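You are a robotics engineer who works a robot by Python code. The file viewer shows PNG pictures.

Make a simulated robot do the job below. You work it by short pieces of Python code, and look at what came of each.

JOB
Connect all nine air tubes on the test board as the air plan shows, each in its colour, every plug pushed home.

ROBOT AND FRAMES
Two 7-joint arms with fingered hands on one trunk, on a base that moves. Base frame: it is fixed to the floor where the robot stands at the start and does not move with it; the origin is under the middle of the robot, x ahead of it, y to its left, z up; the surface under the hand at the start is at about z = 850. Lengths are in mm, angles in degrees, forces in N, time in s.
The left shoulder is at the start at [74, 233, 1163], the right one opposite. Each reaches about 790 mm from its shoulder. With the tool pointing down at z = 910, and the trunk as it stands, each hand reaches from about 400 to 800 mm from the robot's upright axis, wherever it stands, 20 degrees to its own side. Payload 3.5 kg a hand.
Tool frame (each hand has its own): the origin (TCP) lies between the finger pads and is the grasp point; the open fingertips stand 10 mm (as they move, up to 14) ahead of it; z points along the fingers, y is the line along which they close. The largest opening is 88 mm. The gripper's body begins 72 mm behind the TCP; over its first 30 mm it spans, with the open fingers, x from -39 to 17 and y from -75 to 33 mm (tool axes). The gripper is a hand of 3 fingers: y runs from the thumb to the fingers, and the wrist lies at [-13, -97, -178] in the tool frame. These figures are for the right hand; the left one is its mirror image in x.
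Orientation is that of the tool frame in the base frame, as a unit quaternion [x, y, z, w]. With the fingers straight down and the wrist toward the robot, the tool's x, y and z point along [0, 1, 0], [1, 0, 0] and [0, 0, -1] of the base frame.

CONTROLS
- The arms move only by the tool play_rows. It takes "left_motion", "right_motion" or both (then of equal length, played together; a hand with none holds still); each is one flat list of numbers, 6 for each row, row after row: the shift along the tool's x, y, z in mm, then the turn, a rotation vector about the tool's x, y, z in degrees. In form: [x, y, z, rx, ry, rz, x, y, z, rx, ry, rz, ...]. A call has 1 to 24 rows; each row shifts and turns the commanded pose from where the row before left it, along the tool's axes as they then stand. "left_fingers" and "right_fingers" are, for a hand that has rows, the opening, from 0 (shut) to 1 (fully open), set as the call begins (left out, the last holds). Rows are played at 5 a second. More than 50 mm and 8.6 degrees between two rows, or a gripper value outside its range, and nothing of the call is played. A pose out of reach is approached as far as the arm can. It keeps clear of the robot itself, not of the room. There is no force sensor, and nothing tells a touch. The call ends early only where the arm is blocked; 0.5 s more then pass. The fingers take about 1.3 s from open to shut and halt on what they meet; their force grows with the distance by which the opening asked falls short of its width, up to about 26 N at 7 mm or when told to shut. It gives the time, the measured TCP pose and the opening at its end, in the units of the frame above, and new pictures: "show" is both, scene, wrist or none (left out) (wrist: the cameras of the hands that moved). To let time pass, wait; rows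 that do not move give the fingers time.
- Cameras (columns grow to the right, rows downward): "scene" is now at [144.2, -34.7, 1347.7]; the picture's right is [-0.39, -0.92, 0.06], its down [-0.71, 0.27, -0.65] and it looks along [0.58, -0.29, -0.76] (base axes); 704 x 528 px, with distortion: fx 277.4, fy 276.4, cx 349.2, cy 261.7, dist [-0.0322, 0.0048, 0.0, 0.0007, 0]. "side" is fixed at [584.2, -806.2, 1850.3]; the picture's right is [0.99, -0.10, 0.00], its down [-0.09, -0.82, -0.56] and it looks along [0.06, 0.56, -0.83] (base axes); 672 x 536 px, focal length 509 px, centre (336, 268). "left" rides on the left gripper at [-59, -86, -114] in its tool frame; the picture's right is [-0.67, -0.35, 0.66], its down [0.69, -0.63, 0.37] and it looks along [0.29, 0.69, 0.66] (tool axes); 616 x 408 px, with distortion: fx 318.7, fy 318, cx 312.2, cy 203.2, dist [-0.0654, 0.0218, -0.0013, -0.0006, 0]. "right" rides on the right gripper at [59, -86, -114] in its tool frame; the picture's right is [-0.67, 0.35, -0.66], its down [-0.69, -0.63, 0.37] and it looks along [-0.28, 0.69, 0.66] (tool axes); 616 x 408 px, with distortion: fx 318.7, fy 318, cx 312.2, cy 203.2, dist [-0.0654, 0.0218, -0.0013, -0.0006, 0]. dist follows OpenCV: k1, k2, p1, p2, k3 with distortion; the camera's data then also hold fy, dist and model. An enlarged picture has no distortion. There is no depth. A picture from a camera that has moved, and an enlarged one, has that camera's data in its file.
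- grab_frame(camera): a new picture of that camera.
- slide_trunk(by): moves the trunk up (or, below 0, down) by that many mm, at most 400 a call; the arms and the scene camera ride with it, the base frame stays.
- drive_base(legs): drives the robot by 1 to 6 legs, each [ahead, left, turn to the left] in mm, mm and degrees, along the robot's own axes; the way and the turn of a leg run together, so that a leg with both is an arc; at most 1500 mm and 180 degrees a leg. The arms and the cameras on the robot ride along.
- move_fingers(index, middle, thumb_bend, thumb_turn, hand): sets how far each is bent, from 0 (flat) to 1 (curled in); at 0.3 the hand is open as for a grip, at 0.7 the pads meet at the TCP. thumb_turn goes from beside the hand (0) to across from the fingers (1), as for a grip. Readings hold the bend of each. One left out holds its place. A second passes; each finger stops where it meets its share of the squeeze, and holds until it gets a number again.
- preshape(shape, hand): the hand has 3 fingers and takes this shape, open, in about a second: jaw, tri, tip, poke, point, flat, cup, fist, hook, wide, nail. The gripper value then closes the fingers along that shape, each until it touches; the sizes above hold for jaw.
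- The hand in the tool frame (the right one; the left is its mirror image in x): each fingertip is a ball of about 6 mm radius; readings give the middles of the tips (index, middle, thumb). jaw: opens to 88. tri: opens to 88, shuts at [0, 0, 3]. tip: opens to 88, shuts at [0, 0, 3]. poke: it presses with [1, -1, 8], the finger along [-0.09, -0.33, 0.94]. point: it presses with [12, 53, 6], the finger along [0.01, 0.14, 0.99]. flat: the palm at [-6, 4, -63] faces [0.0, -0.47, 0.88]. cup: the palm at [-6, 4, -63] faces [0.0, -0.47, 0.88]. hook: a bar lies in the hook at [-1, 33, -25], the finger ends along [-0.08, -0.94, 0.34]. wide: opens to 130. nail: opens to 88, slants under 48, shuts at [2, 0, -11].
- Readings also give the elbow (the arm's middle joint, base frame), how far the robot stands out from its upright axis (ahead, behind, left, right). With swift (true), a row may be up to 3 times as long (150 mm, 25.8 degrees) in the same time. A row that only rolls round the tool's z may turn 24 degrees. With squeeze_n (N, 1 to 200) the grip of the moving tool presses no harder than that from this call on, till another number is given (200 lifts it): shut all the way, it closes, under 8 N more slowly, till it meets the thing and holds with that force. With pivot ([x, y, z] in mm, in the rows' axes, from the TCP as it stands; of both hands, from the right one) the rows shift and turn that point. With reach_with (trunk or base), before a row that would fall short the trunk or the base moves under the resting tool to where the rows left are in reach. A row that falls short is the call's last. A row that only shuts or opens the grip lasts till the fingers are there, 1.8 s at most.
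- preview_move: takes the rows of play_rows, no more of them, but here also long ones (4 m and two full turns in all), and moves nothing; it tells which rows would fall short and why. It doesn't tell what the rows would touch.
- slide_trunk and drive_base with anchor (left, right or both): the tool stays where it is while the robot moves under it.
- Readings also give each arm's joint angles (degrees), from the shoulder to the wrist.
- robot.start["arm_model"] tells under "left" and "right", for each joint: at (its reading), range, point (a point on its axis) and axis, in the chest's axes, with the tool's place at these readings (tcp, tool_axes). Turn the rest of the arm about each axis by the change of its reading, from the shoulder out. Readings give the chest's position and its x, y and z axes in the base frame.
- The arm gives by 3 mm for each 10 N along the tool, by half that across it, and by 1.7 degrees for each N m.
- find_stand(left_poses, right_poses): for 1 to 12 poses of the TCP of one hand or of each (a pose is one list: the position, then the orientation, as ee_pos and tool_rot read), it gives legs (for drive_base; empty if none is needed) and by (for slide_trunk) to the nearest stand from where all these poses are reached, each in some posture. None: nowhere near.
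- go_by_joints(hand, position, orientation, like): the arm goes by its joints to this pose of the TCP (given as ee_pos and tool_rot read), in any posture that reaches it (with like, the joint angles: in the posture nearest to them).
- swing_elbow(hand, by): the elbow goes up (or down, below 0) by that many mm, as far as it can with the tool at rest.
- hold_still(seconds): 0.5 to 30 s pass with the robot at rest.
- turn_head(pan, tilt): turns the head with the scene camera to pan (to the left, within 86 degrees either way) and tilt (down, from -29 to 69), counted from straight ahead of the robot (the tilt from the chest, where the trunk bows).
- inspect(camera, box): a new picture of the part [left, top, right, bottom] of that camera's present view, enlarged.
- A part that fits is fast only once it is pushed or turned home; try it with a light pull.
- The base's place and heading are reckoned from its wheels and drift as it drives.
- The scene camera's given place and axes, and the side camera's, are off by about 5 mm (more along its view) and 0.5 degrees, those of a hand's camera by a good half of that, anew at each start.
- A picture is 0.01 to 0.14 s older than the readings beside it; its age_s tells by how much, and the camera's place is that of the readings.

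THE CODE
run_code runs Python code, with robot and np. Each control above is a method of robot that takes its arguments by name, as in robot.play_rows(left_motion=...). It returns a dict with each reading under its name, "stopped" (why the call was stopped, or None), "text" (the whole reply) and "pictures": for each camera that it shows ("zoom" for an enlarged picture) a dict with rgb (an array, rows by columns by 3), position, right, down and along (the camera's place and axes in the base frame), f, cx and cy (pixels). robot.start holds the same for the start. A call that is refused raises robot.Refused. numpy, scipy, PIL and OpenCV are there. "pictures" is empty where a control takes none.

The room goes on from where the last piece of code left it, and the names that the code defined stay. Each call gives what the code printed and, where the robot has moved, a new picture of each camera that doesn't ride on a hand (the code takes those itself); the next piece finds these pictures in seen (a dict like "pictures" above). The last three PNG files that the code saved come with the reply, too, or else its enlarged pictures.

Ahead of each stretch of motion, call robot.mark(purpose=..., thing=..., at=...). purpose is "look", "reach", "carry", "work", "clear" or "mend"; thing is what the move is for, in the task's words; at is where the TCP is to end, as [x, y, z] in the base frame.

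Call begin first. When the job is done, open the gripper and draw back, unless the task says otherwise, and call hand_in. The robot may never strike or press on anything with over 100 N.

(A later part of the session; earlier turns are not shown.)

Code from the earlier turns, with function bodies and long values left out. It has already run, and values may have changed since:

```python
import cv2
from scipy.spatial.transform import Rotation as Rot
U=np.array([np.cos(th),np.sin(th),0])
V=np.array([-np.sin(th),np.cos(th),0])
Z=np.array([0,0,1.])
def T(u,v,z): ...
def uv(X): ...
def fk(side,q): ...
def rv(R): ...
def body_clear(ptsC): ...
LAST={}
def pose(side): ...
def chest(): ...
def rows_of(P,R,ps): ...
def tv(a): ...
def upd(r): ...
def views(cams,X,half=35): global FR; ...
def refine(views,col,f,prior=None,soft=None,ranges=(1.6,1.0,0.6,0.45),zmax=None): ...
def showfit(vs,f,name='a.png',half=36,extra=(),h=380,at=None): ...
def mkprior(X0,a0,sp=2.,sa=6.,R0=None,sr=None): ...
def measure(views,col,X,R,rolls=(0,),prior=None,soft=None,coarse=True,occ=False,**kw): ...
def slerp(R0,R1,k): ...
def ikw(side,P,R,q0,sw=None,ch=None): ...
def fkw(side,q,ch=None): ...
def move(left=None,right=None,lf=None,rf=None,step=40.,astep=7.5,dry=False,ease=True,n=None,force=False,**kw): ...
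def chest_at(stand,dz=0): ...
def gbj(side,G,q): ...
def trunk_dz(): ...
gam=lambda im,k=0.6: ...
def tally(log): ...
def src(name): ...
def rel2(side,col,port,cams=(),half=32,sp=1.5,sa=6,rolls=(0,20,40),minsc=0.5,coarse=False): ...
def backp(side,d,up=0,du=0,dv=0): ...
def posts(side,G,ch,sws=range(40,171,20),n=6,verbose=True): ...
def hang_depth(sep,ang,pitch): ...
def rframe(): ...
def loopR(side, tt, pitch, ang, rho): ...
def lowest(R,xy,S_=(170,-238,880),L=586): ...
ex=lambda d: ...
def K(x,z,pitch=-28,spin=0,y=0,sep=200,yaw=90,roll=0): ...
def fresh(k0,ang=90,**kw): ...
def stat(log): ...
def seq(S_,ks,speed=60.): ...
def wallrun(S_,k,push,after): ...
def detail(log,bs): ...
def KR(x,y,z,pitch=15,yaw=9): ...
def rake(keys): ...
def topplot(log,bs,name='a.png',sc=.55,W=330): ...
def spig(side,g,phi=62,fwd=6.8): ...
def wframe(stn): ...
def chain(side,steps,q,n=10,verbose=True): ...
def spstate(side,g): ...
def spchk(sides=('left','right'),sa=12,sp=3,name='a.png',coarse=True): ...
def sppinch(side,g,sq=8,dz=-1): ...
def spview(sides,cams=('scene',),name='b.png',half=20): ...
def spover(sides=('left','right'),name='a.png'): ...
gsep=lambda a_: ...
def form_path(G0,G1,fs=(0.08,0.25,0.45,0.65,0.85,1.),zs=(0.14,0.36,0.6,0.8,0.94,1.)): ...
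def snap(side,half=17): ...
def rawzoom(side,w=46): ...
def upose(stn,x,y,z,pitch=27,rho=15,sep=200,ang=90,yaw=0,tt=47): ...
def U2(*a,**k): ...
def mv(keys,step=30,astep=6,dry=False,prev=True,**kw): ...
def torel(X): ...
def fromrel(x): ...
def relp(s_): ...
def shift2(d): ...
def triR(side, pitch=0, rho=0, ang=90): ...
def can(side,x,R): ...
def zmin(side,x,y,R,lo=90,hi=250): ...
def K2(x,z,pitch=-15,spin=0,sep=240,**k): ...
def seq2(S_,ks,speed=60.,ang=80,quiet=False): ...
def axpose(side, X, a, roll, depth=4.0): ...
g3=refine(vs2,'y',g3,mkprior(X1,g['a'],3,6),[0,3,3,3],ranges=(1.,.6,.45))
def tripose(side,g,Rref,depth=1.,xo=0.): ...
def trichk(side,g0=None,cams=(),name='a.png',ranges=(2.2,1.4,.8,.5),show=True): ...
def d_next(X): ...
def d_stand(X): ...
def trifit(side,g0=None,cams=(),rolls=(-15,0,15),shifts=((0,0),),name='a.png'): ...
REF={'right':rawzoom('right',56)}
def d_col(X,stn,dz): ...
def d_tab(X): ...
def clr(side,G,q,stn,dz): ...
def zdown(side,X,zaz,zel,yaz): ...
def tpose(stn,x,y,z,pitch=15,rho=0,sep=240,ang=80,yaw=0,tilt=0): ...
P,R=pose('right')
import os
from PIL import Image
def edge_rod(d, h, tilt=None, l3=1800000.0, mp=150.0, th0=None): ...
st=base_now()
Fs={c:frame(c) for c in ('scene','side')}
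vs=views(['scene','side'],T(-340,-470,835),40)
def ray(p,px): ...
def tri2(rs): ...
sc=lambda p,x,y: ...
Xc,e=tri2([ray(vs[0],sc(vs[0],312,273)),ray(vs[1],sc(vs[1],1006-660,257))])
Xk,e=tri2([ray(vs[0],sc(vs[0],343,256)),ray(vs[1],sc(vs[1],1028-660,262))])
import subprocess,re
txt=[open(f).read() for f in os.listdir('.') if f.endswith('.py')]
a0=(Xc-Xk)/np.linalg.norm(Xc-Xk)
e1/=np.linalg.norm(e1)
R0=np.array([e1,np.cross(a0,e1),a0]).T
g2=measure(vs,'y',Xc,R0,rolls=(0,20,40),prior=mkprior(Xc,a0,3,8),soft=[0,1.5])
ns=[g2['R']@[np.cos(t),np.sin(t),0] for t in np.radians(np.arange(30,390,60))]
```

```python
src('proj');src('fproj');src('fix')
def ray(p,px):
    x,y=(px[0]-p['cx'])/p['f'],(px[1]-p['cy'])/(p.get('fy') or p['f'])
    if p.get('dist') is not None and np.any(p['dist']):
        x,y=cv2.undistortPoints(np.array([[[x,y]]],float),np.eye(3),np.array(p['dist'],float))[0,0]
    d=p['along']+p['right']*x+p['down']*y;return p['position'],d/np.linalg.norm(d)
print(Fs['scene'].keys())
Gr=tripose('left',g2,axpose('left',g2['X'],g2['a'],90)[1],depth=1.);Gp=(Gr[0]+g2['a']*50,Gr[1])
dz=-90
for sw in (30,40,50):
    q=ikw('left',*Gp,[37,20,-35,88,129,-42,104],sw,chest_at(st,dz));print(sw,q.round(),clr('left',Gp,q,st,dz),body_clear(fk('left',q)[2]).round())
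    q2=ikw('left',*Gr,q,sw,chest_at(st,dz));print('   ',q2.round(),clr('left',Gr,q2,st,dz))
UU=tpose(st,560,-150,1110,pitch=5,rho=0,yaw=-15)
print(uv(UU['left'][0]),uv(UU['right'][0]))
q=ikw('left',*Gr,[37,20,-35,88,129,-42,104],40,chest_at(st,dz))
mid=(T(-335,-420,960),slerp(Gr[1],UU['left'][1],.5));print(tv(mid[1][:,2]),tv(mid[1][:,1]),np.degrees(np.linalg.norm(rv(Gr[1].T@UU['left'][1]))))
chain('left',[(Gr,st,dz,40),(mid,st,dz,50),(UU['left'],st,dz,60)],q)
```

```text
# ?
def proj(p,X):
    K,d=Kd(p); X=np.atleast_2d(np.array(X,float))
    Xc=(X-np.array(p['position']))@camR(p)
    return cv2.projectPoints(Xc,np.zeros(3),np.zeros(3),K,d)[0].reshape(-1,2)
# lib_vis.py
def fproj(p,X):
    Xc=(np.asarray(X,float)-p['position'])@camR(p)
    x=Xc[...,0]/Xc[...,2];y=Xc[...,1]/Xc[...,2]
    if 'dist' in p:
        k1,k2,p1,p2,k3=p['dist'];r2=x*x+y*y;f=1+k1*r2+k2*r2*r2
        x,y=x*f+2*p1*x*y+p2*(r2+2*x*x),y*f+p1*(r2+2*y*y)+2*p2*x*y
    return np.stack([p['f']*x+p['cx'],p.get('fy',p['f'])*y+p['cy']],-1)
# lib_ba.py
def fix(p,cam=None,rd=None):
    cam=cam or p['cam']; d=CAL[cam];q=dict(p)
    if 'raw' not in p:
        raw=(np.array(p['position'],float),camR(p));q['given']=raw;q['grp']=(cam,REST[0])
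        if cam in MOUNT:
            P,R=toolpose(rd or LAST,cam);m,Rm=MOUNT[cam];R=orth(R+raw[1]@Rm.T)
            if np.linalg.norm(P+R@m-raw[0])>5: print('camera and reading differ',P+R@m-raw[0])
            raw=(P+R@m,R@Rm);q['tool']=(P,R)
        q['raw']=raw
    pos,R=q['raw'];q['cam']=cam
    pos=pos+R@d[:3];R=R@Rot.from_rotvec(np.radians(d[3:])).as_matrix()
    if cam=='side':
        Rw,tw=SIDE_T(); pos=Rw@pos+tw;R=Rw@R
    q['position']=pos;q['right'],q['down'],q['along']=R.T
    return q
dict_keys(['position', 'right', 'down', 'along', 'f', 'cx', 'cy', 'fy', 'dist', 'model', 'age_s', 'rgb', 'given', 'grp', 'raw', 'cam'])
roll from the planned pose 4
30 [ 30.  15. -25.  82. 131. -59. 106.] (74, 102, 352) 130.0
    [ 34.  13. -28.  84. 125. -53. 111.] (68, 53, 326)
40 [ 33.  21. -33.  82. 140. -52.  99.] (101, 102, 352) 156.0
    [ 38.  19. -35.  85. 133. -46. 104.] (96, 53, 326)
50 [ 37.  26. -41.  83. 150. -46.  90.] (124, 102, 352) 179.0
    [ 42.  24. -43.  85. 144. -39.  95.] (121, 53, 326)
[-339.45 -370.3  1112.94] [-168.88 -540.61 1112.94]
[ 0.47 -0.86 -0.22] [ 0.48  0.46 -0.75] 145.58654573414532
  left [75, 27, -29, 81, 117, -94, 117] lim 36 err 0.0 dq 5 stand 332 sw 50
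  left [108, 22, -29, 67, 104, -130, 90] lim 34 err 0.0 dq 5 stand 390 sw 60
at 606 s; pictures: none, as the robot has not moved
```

```python
Gr=tripose('left',g2,axpose('left',g2['X'],g2['a'],30)[1],depth=1.);Gp=(Gr[0]+g2['a']*55,Gr[1])
dz=-80
for sw in (60,70,80,90):
    q=ikw('left',*Gp,[55,32,-77,91,84,50,80],sw,chest_at(st,dz));print(sw,q.round(),clr('left',Gp,q,st,dz),body_clear(fk('left',q)[2]).round())
    q2=ikw('left',*Gr,q,sw,chest_at(st,dz));print('   ',q2.round(),clr('left',Gr,q2,st,dz))
qp=ikw('left',*Gp,[55,32,-77,91,84,50,80],80,chest_at(st,dz))
q0=np.array(LAST['left_joint angles']);pc,Rc=chest_at(st,dz)
for k in np.linspace(0,1,11):
    q=q0*(1-k)+qp*k;G=fkw('left',q,(pc,Rc));print(round(k,1),uv(G[0]).round(),clr('left',G,q,st,dz),np.linalg.norm(G[0]-g2['X']).round())
```

```text
roll from the planned pose 4
60 [ 37.  26. -60.  82.  43.  39. 110.] (89, 100, 347) 161.0
    [ 42.  23. -62.  85.  58.  36.  98.] (87, 47, 320)
70 [ 42.  29. -69.  82.  53.  46. 102.] (102, 100, 347) 175.0
    [ 48.  26. -71.  85.  66.  44.  92.] (101, 47, 320)
80 [ 49.  31. -78.  83.  60.  54.  97.] (111, 100, 347) 186.0
    [ 54.  28. -79.  85.  72.  52.  88.] (112, 47, 320)
90 [ 55.  31. -87.  82.  66.  62.  92.] (120, 100, 347) 194.0
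    [ 61.  28. -88.  85.  77.  61.  85.] (121, 47, 320)
0.0 [-656. -263.  912.] (345, 353, 460) 386.0
0.1 [-632. -245.  879.] (325, 329, 431) 370.0
0.2 [-606. -234.  848.] (304, 305, 407) 352.0
0.3 [-577. -231.  819.] (282, 279, 387) 332.0
0.4 [-546. -237.  794.] (258, 253, 373) 307.0
0.5 [-514. -253.  775.] (234, 226, 365) 276.0
0.6 [-482. -277.  763.] (210, 198, 366) 240.0
0.7 [-451. -310.  757.] (185, 171, 376) 197.0
0.8 [-423. -351.  758.] (161, 146, 397) 150.0
0.9 [-400. -399.  764.] (136, 122, 398) 101.0
1.0 [-385. -451.  774.] (111, 100, 347) 59.0
at 606 s; pictures: none, as the robot has not moved
```

```python
robot.mark(purpose='mend',thing='yellow tube: reach for its far plug with the left hand',at=[float(v) for v in Gp[0]])
r=upd(robot.slide_trunk(by=-150,anchor='right'));print(trunk_dz(),uv(pose('right')[0]),uv(LAST['right_elbow']),LAST['right_joint angles'],LAST['right_fingertips'])
r=upd(robot.preshape(shape='tri',hand='left'))
vs=views(['scene','side'],g2['X'],40)
g2=measure(vs,'y',g2['X'],g2['R'],rolls=(0,20,40),prior=mkprior(g2['X'],g2['a'],6,8),soft=[1.5,0]);print(uv(g2['X']),tv(g2['a']),g2['inl'],g2['n'],g2['off']);showfit(vs,g2,'a.png',half=36)
Image.fromarray(np.hstack([REF['right'],rawzoom('right',56)])).save('c.png');print(LAST['right_fingertips'],LAST['time_s'])
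```

```text
-80.0 [  14.23 -585.74 1092.6 ] [-102.97 -865.38 1072.  ] [70.3, 75.4, -1.1, 61.4, 132.6, -120.8, 48.2] [[5.8, 1.9, 0.8], [-6.3, 11.0, 3.8], [-2.1, -11.2, 1.5]]
[-342.76 -466.88  813.52] [-0.73  0.22 -0.64] 0.6486486486486487 74 [[-0.17  0.35]
 [ 0.    0.  ]]
[[6.6, 1.8, 1.9], [-7.7, 10.4, 2.5], [1.6, -10.8, 2.3]] 610.0
at 610 s; pictures: scene, side, a.png, c.png
```

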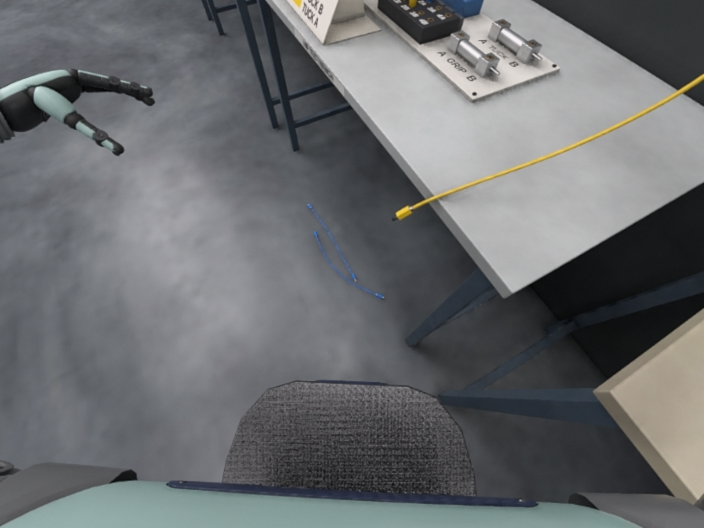

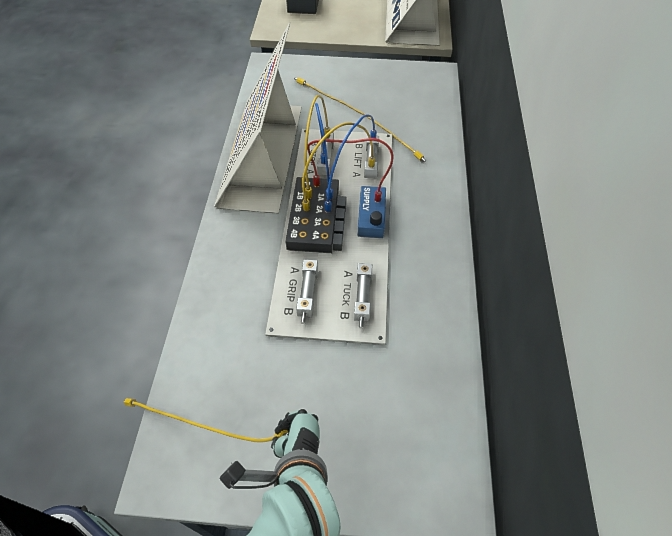

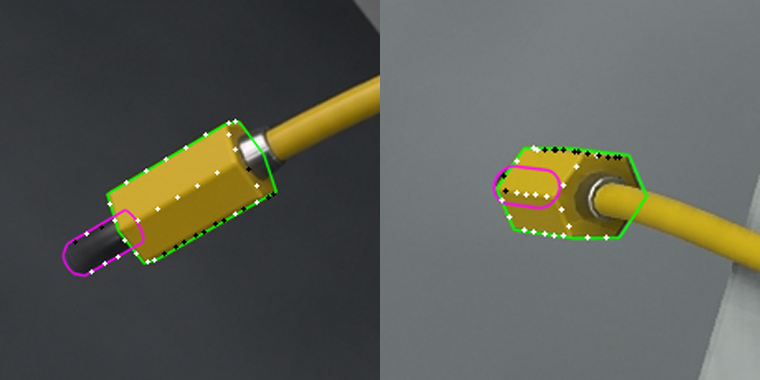

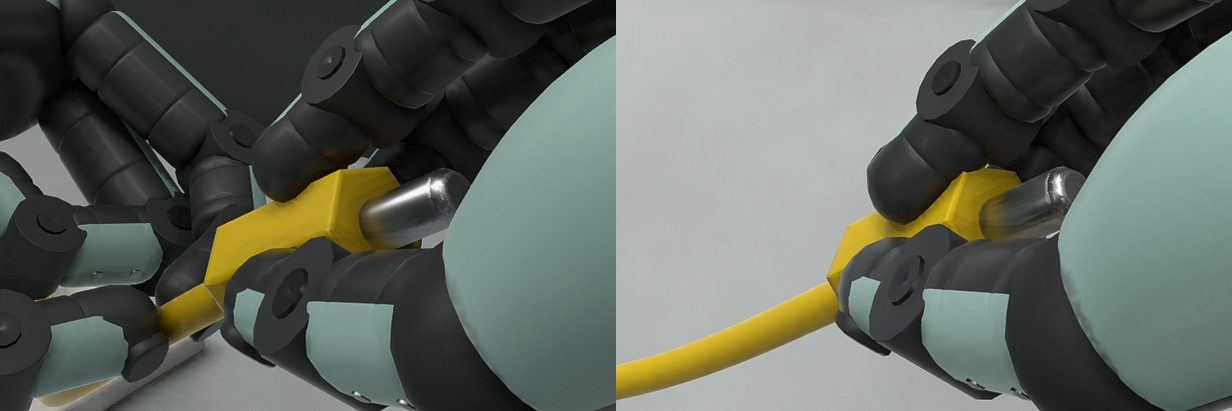

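```python
Gr=tripose('left',g2,axpose('left',g2['X'],g2['a'],30)[1],depth=1.);Gp=(Gr[0]+g2['a']*55,Gr[1])
qp=ikw('left',*Gp,qp,80);print(qp.round())
gbj('left',Gp,qp)
vs=views(['left','scene','side'],g2['X'],36);print([p['cam'] for p in vs])
g3=measure(vs,'y',g2['X'],g2['R'],rolls=(-15,0,15),prior=mkprior(g2['X'],g2['a'],4,5),soft=[0,2,2]);P,R=pose('left');print(uv(g3['X']),tv(g3['a']),g3['inl'],g3['n'],g3['off'],'in tool',(R.T@(g3['X']-P)).round(1),(R.T@g3['a']).round(2));showfit(vs,g3,'a.png',half=36)
```

```text
roll from the planned pose 1
[ 49.  30. -80.  85.  64.  58.  86.]
Traceback (most recent call last):
  File "code416", line 3, in <module>
    gbj('left',Gp,qp)
    ~~~^^^^^^^^^^^^^^
  File "code116", line 2, in gbj
    r=upd(robot.go_by_joints(hand=side,position=[float(v) for v in G[0]],orientation=[float(v) for v in Rot.from_matrix(G[1]).as_quat()],like=[float(v) for v in q]))
          ~~~~~~~~~~~~~~~~~~^^^^^^^^^^^^^^^^^^^^^^^^^^^^^^^^^^^^^^^^^^^^^^^^^^^^^^^^^^^^^^^^^^^^^^^^^^^^^^^^^^^^^^^^^^^^^^^^^^^^^^^^^^^^^^^^^^^^^^^^^^^^^^^^^^^^^^^^
Refused: it found no way there; nothing moved
at 610 s; pictures: scene, side
```

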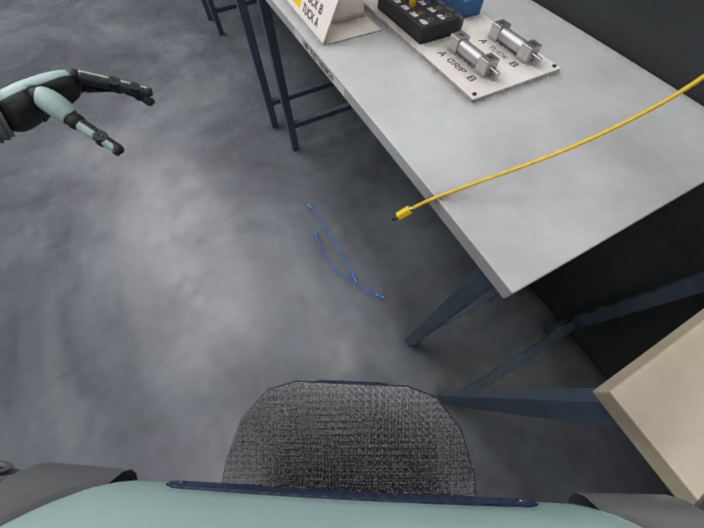

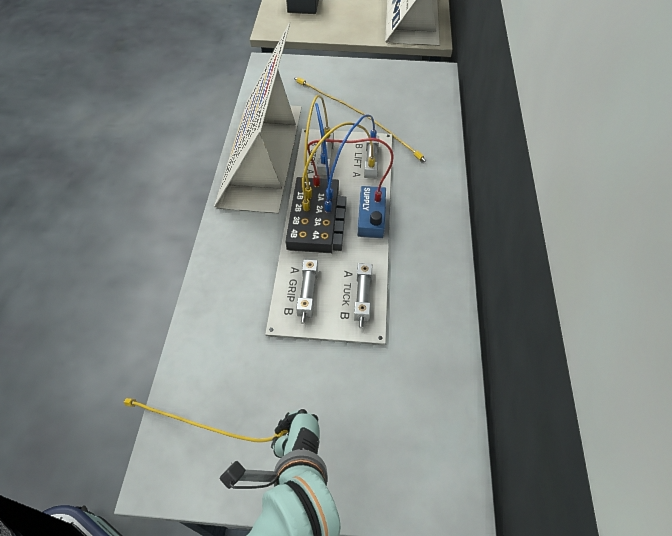

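```python
q0=np.array(LAST['left_joint angles']);print(q0,uv(pose('left')[0]))
WP=[fkw('left',q0*(1-k)+qp*k,chest()) for k in np.linspace(0,1,9)[1:-1]]+[Gp]
for G in WP: print(uv(G[0]).round(),end=' ')
PS=move(left=WP,dry=True)['left'];print(len(PS))
print(robot.preview_move(left_motion=rows_of(*pose('left'),PS))['text'])
print(robot.preview_move(left_motion=rows_of(*pose('left'),[Gp]))['text'])
print(robot.find_stand(left_poses=[[*map(float,Gp[0]),*map(float,Rot.from_matrix(Gp[1]).as_quat())]])['text'])
```

```text
[ 11.   84.3  15.4 112.  134.1 -52.1  48.3] [-672.55 -283.66 1001.7 ]
[-656. -245.  965.] [-630. -221.  918.] [-594. -214.  871.] [-549. -228.  829.] [-500. -261.  798.] [-452. -313.  780.] [-412. -379.  773.] [-386. -454.  776.] sim left rows 16 stand 342 table 999 board 321 lim 32 body 156 err 0.1 dq 16 (part 15) q [ 37.  26. -63.  84.  50.  43.  97.] sw 61
16
every row is in reach
left fingertips at the last pose, as now bent (base frame): [[228.0, -331.0, 762.0], [232.0, -342.0, 753.0], [165.0, -401.0, 797.0]]
every row is in reach
left fingertips at the last pose, as now bent (base frame): [[228.0, -331.0, 762.0], [233.0, -342.0, 753.0], [165.0, -401.0, 797.0]]
legs: []
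by: 0.0
at 610 s; pictures: scene, side
```

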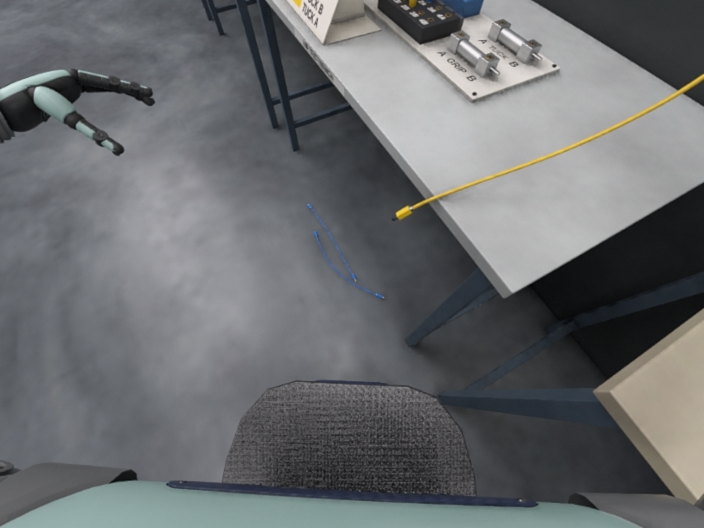

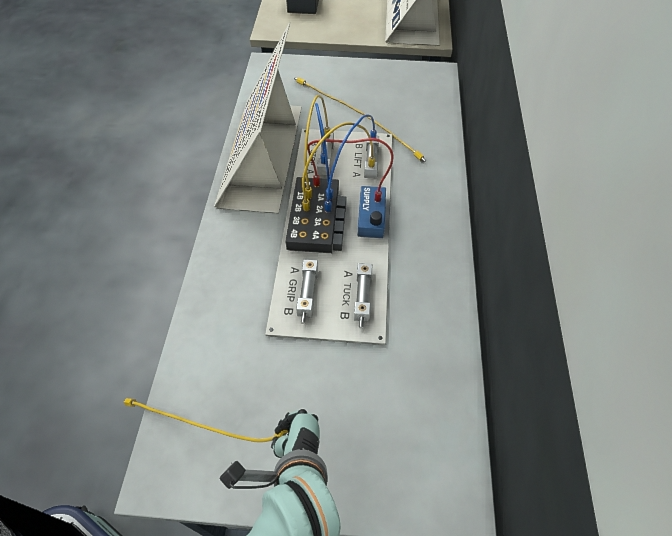

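```python
move(left=WP,lf=0.45)
vs=views(['left','scene','side'],g2['X'],36);print([p['cam'] for p in vs])
g3=measure(vs,'y',g2['X'],g2['R'],rolls=(-15,0,15),prior=mkprior(g2['X'],g2['a'],4,5),soft=[0,2,2]);P,R=pose('left');print(uv(g3['X']),tv(g3['a']),g3['inl'],g3['n'],g3['off'],'in tool',(R.T@(g3['X']-P)).round(1),(R.T@g3['a']).round(2));showfit(vs,g3,'a.png',half=36)
```

```text
left t 614.1 at [-384.56 -454.    777.  ] miss [ 1.48 -0.23  1.4 ] 0.17 deg grip 39.3 q [ 37  26 -62  86  51  42  96] elbow [-841. -499.  792.]
['left', 'scene', 'side']
[-342.32 -468.89  814.6 ] [-0.72  0.22 -0.66] 0.7117117117117117 111 [[ 0.    0.  ]
 [-1.56 -0.23]
 [ 0.87 -1.52]] in tool [ 1.2 -1.7 58.4] [ 0.01  0.01 -1.  ]
at 614 s; pictures: scene, side, a.png
```

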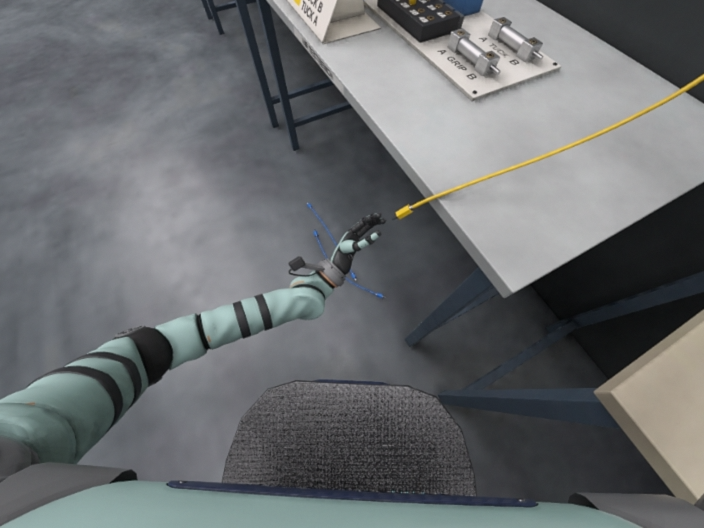

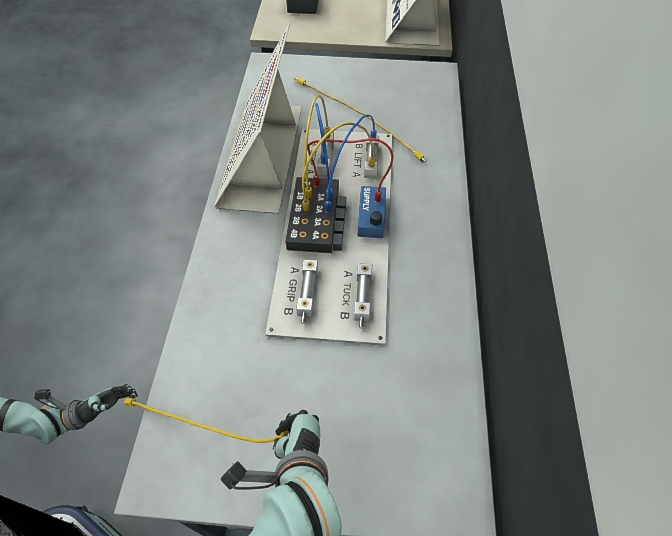

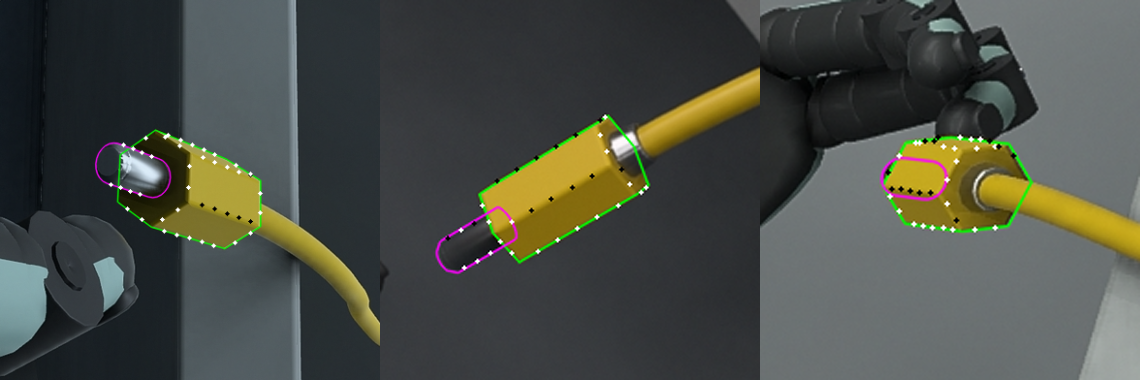

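```python
Gr=tripose('left',g3,pose('left')[1],depth=-3.,xo=0.8)
robot.mark(purpose='mend',thing='yellow tube: take its far plug in the left hand',at=[float(v) for v in Gr[0]])
move(left=[Gr],lf=0.33,step=16)
vs=views(['left','scene','side'],g3['X'],30)
g4=refine(vs,'y',dict(X=g3['X'],R=g3['R']),mkprior(g3['X'],g3['a'],1.5,3),[0,2,2]);P,R=pose('left');print(g4['inl'],g4['n'],g4['off'],'in tool',(R.T@(g4['X']-P)).round(1),(R.T@g4['R']).round(2));showfit(vs,g4,'a.png',half=36);print(LAST['left_fingertips'],LAST['left_bend'])
```

```text
roll from the planned pose 6
left t 615.9 at [-343.63 -468.27  814.6 ] miss [-0.93  0.26 -0.55] 0.19 deg grip 29.0 q [ 37  18 -57  85  52  38  86] elbow [-799. -521.  784.]
0.6666666666666666 99 [[ 0.    0.  ]
 [-0.72 -0.81]
 [ 2.69 -1.66]] in tool [-0.2 -1.3  0.7] [[ 0.51 -0.86 -0.01]
 [-0.86 -0.51 -0.01]
 [ 0.    0.01 -1.  ]]
[[-7.2, 20.1, 2.6], [7.1, 19.9, 2.9], [-0.3, -21.3, 1.6]] [0.57, 0.57, 0.57, 1.0]
at 616 s; pictures: scene, side, a.png
```

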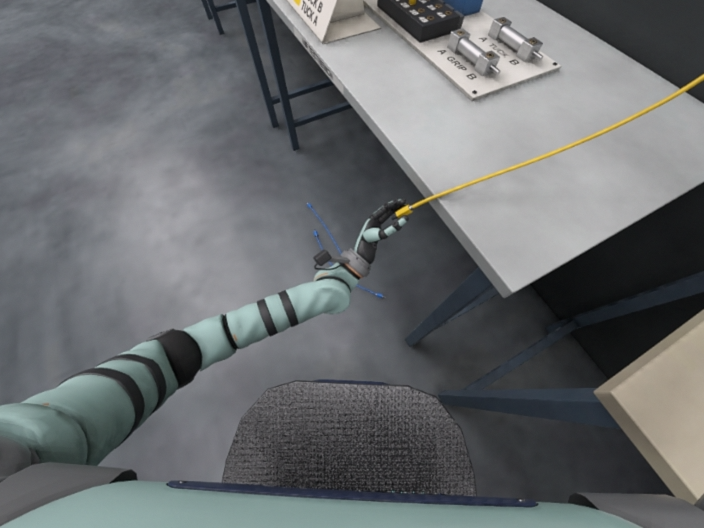

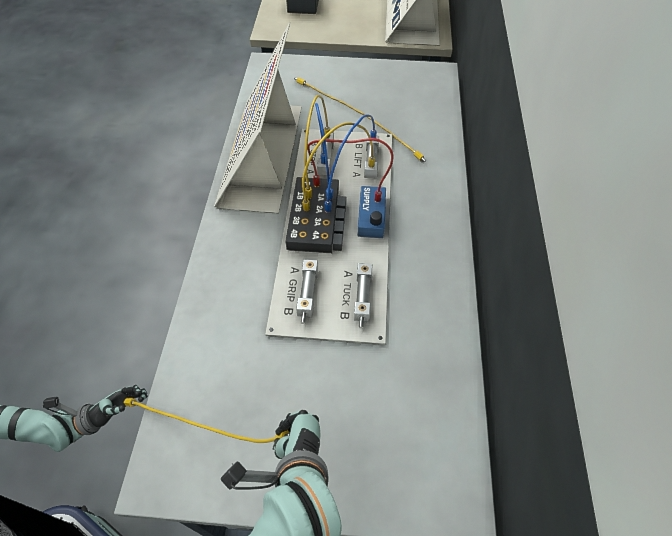

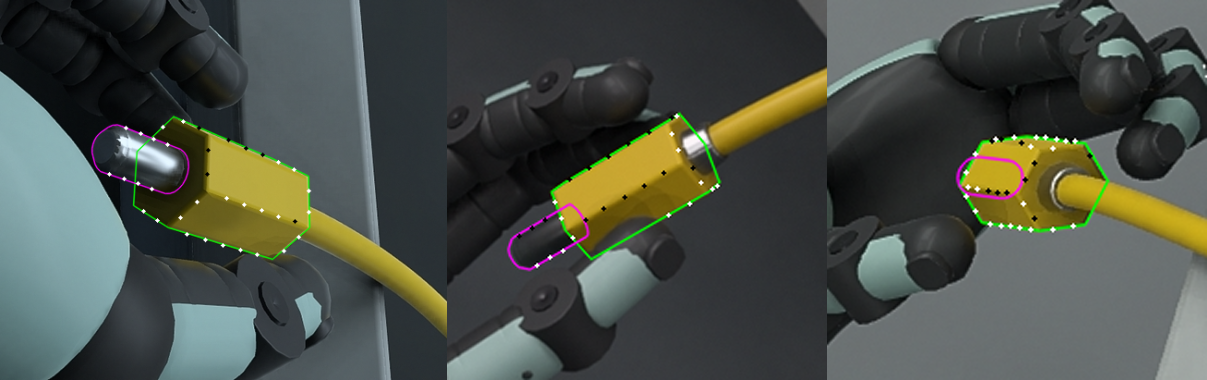

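```python
r=upd(robot.play_rows(left_motion=[0]*6*2,left_fingers=6/88,squeeze_n=16));print(LAST['time_s'],LAST['left_grip_width'],LAST['left_fingertips'],LAST['left_bend'])
REF['left']=rawzoom('left',56);P,R=pose('left')
g=trifit('left',g0=g4,cams=('scene',),rolls=(0,),name='a.png')
Image.fromarray(np.hstack([REF['left'],rawzoom('right',56)])).save('c.png')
```

```text
618.0 11.9 [[-7.1, 9.3, 3.1], [7.9, 11.6, 2.2], [-0.8, -9.9, 1.3]] [0.67, 0.66, 0.65, 1.0]
left hex at [0.  0.  0.3] axis [-0.12 -0.09 -0.99] off-flat -3 tips [[-7.1, 9.3, 3.1], [7.9, 11.6, 2.2], [-0.8, -9.9, 1.3]] grip 11.9 inl 0.68 n 31
at 618 s; pictures: scene, side, a.png, c.png
```

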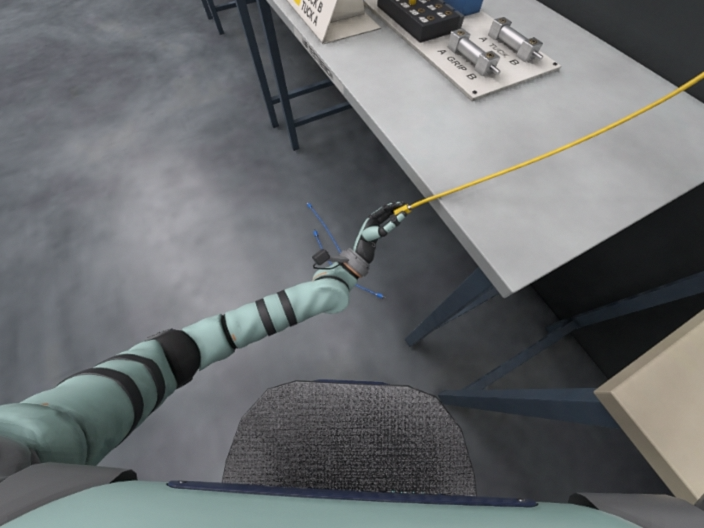

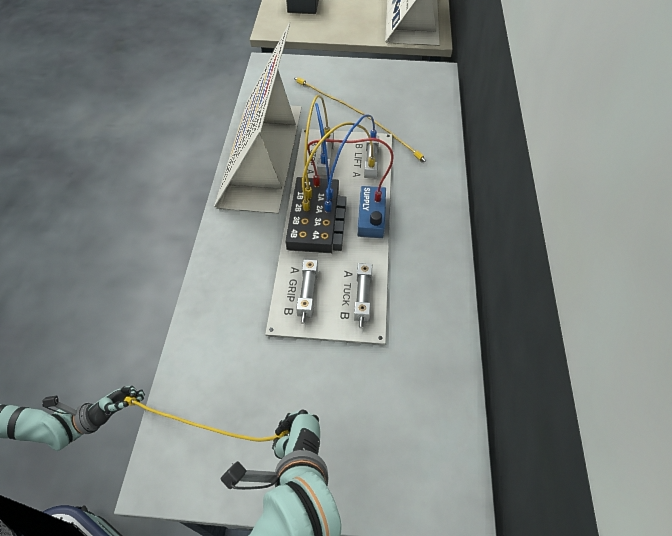

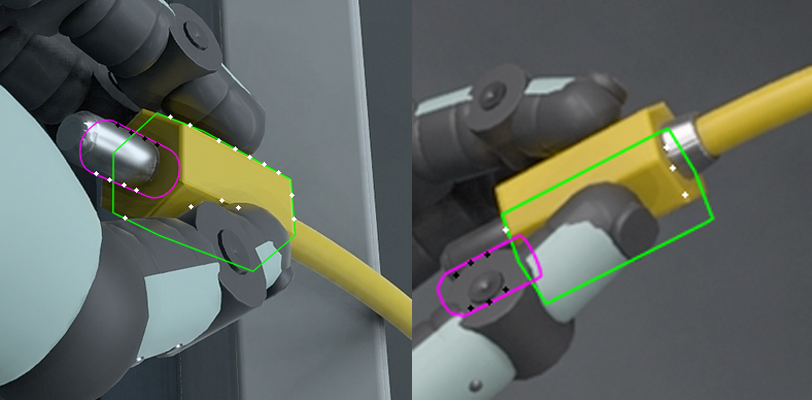

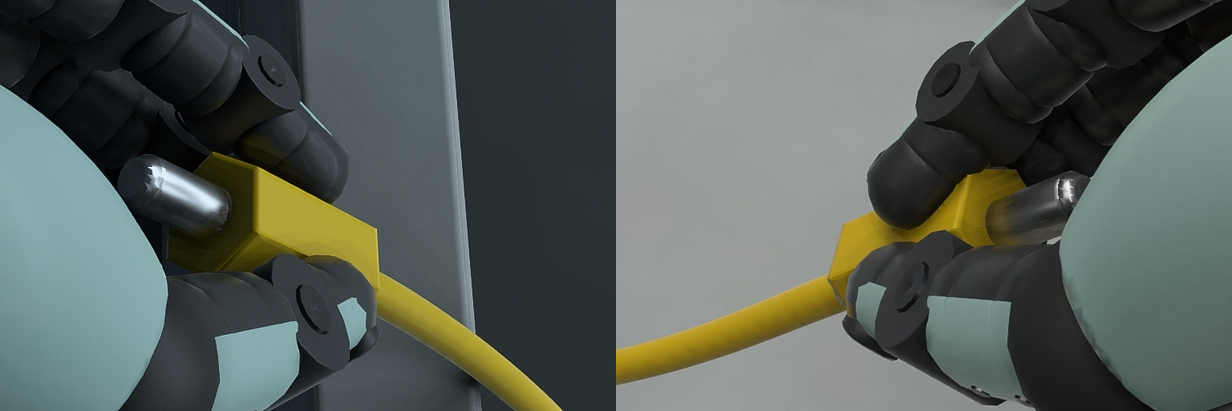

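```python
r=upd(robot.play_rows(left_motion=[0]*6,left_fingers=9.2/88,squeeze_n=30));print(LAST['time_s'],LAST['left_grip_width'],LAST['left_fingertips'],LAST['left_bend'])
a_=rawzoom('left',56);Image.fromarray(np.hstack([REF['left'],a_])).save('c.png');REF['left']=a_
dz=trunk_dz()
for x,y,z,yaw in ((560,-150,1085,-15),(540,-120,1085,-10),(520,-60,1085,0)):
    UU=tpose(st,x,y,z,pitch=5,rho=0,yaw=yaw);print(uv(UU['left'][0]),uv(UU['right'][0]))
    Gl=pose('left');Rm_=[slerp(Gl[1],UU['left'][1],f) for f in (.12,.4,.7)];print([tv(R_[:,2]).round(2) for R_ in Rm_],np.degrees(np.linalg.norm(rv(Gl[1].T@UU['left'][1]))))
    WL=[(T(-352,-462,860),Rm_[0]),(T(-362,-430,950),Rm_[1]),(T(-365,-400,1030),Rm_[2]),UU['left']]
    PS=move(left=WL,right=[UU['right']],dry=True,step=25,astep=6.5)
    print([round(np.linalg.norm(a[0]-b[0])) for a,b in zip(PS['left'],PS['right'])])
    print(robot.preview_move(left_motion=rows_of(*pose('left'),PS['left'][:24]),right_motion=rows_of(*pose('right'),PS['right'][:24]))['text'][:200])
```

```text
618.8 11.2 [[-7.8, 9.3, 3.2], [8.0, 11.5, 2.9], [-0.4, -10.8, 1.2]] [0.68, 0.66, 0.65, 1.0]
[-339.45 -370.3  1087.94] [-168.88 -540.61 1087.94]
[array([ 0.8 , -0.37,  0.46]), array([ 0.81, -0.58, -0.11]), array([ 0.53, -0.51, -0.68])] 126.60411752876254
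sim left rows 21 stand 313 table 999 board 279 lim 30 body 95 err 0.1 dq 25 (part 15) q [ 107.   29.  -41.   75.  106. -118.   91.] sw 73
sim right rows 21 stand 108 table 150 board 312 lim 32 body 257 err 0.1 dq 4 (part 15) q [  87.   80.  -31.  109.  126. -125.  110.] sw 69
arms apart 120
[462, 446, 431, 417, 404, 392, 380, 368, 356, 345, 334, 324, 314, 305, 297, 287, 277, 266, 256, 246, 241]
every row is in reach
left fingertips at the last pose, as now bent (base frame): [[263.0, -291.0, 1086.0], [254.0, -278.0, 1083.0], [242.0, -297.0, 1087.0]]
right fingertips at the last pose, as now 
[-382.55 -380.39 1087.94] [-197.78 -535.18 1087.94]
[array([ 0.81, -0.37,  0.46]), array([ 0.83, -0.55, -0.11]), array([ 0.55, -0.49, -0.68])] 125.41841470264829
sim left rows 21 stand 313 table 999 board 279 lim 29 body 76 err 0.1 dq 26 (part 15) q [ 104.   35.  -39.   88.  112. -128.  106.] sw 73
sim right rows 21 stand 108 table 150 board 312 lim 32 body 238 err 0.1 dq 4 (part 15) q [  89.   78.  -32.  111.  127. -124.  110.] sw 70
arms apart 120
[461, 445, 428, 413, 398, 385, 371, 358, 345, 332, 320, 309, 298, 287, 278, 269, 262, 255, 249, 244, 241]
every row is in reach
left fingertips at the last pose, as now bent (base frame): [[219.0, -296.0, 1086.0], [209.0, -283.0, 1083.0], [199.0, -304.0, 1087.0]]
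right fingertips at the last pose, as now 
[-456.59 -384.95 1087.94] [-247.75 -505.31 1087.94]
[array([ 0.82, -0.35,  0.45]), array([ 0.86, -0.5 , -0.11]), array([ 0.59, -0.44, -0.68])] 123.37084858032378
sim left rows 20 stand 313 table 999 board 279 lim 23 body 54 err 0.3 dq 30 (part 15) q [ 100.   45.  -36.  105.  125. -141.  129.] sw 75
sim right rows 20 stand 107 table 149 board 305 lim 32 body 216 err 0.1 dq 5 (part 15) q [  93.   70.  -34.  110.  126. -123.  107.] sw 72
arms apart 120
[460, 439, 420, 401, 383, 366, 349, 332, 315, 299, 283, 268, 254, 240, 231, 228, 228, 232, 238, 241]
every row is in reach
left fingertips at the last pose, as now bent (base frame): [[145.0, -291.0, 1086.0], [133.0, -280.0, 1083.0], [127.0, -302.0, 1087.0]]
right fingertips at the last pose, as now
at 619 s; pictures: scene, side, c.png
```

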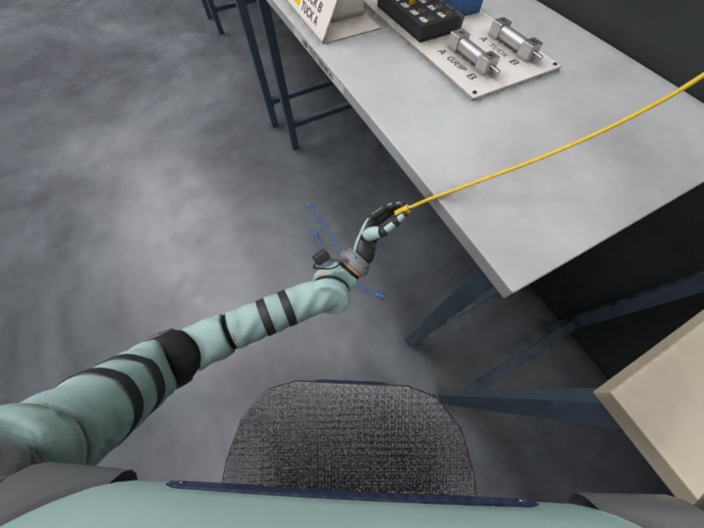

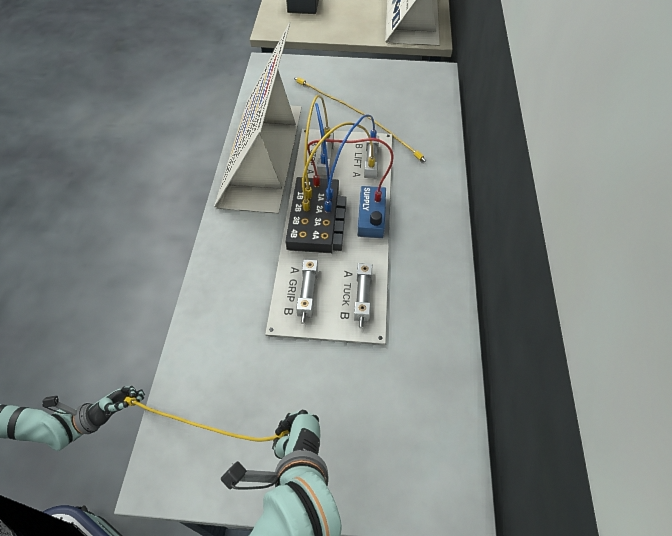

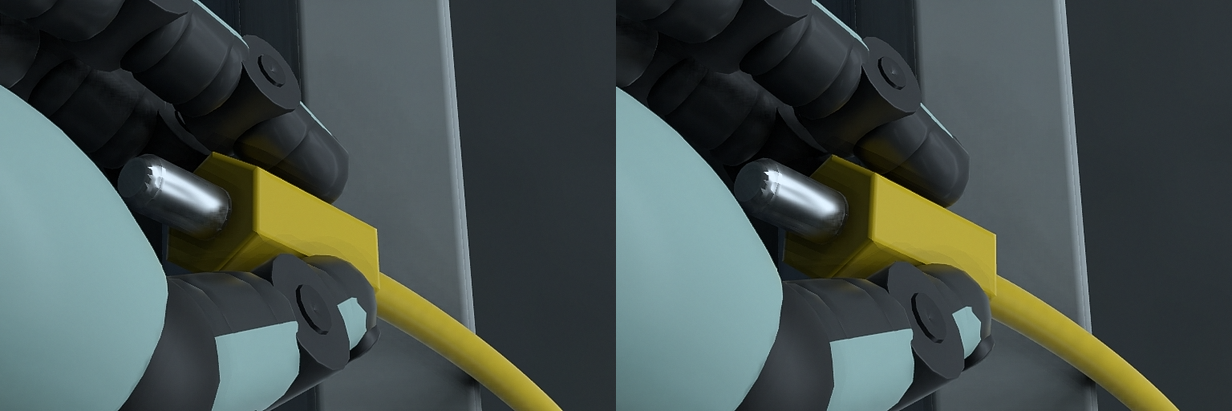

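```python
UU=tpose(st,560,-150,1085,pitch=5,rho=0,yaw=-15)
Gl=pose('left');Rm_=[slerp(Gl[1],UU['left'][1],f) for f in (.12,.4,.7)]
WL=[(T(-352,-462,860),Rm_[0]),(T(-362,-430,950),Rm_[1]),(T(-365,-400,1030),Rm_[2]),UU['left']]
robot.mark(purpose='mend',thing='yellow tube: hang it as a loop between both hands',at=[float(v) for v in UU['left'][0]])
move(left=WL,right=[UU['right']],step=25,astep=6.5)
def grips(name='c.png'):
    Image.fromarray(np.vstack([np.hstack([REF[s_],rawzoom(s_,56)]) for s_ in ('left','right')])).save(name)
    for s_ in ('left','right'): print(s_,LAST[s_+'_grip_width'],LAST[s_+'_bend'],LAST[s_+'_fingertips'])
grips()
```

```text
left t 624.3 at [-340.88 -370.71 1087.8 ] miss [-1.46 -0.26 -0.14] 0.14 deg grip 8.8 q [ 109   31  -44   76  108 -116   91] elbow [-678. -384. 1123.]
right t 624.3 at [-169.6  -539.71 1088.  ] miss [-0.63  0.97  0.06] 0.37 deg grip 3.9 q [  88   81  -31  110  126 -124  110] elbow [-110. -861. 1119.]
left 8.8 [0.68, 0.65, 0.66, 1.0] [[-8.0, 8.2, 3.0], [8.1, 12.0, 3.7], [-0.2, -11.7, 2.8]]
right 3.9 [0.72, 0.66, 0.68, 1.0] [[5.9, 0.7, 2.0], [-7.4, 10.4, 2.9], [-1.0, -11.4, 2.2]]
at 625 s; pictures: scene, side, c.png
```

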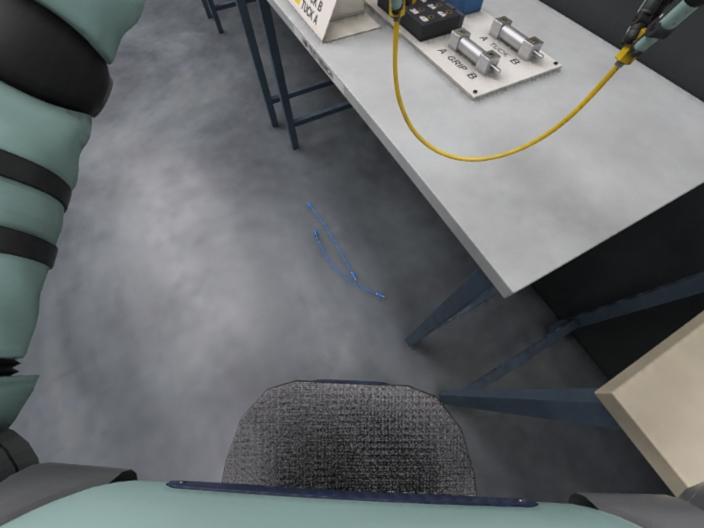

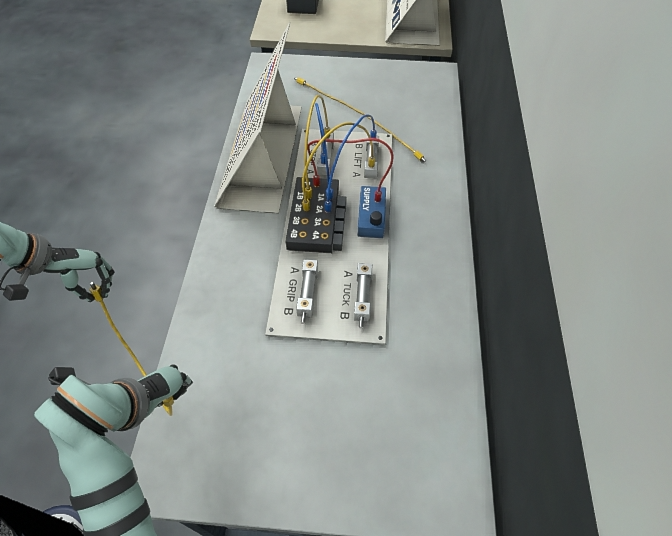

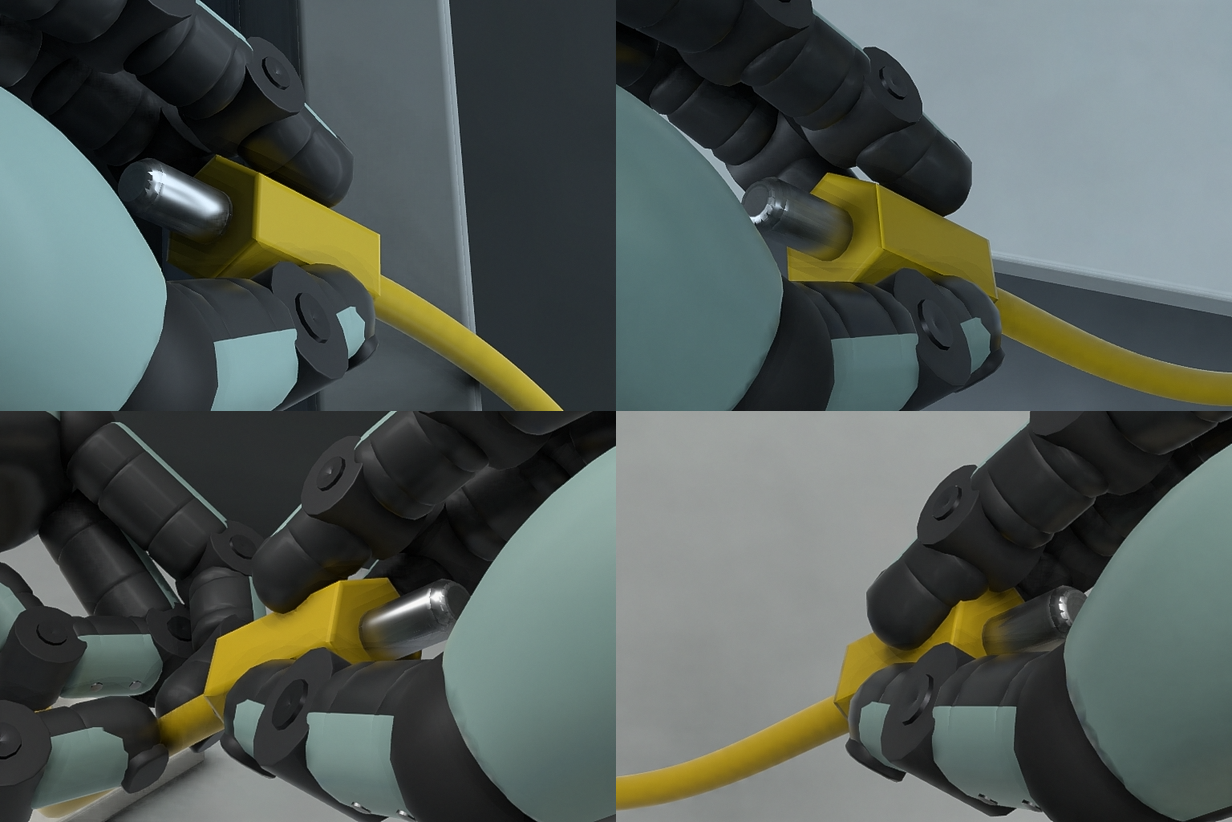

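```python
robot.mark(purpose='mend',thing='yellow tube: firm up the grips',at=[float(v) for v in pose('left')[0]])
r=upd(robot.play_rows(left_motion=[0]*6,squeeze_n=12))
r=upd(robot.move_fingers(index=0.665,middle=0.665,thumb_bend=0.70,hand='left'));print(r['text'][:600])
grips()
```

```text
time_s: 626.2
left_ee_pos: [250.5, -290.7, 1087.8]
left_tool_rot: [0.422, 0.901, -0.076, 0.061]
left_grip_width: 8.2
left_shape: fingers
left_bend: [0.66, 0.67, 0.7, 1.0]
left_fingertips: [[-7.4, 10.4, 4.3], [9.2, 9.1, 3.9], [0.0, -11.3, 4.0]]
left_joint angles: [109.1, 31.0, -44.1, 76.5, 107.8, -115.9, 91.4]
left_elbow: [-86.4, -270.5, 1122.6]
right_ee_pos: [404.1, -475.9, 1088.0]
right_tool_rot: [0.428, 0.899, 0.0, -0.099]
right_grip_width: 3.9
right_shape: tri
right_bend: [0.72, 0.66, 0.68, 1.0]
right_fingertips: [[6.2, 0.6, 0.9], [-7.4, 10.4, 2.9], [-1.0, -11.4, 2.2]]
right_joint angles: [
left 8.2 [0.66, 0.67, 0.7, 1.0] [[-7.4, 10.4, 4.3], [9.2, 9.1, 3.9], [0.0, -11.3, 4.0]]
right 3.9 [0.72, 0.66, 0.68, 1.0] [[6.2, 0.6, 0.9], [-7.4, 10.4, 2.9], [-1.0, -11.4, 2.2]]
at 626 s; pictures: scene, side, c.png
```

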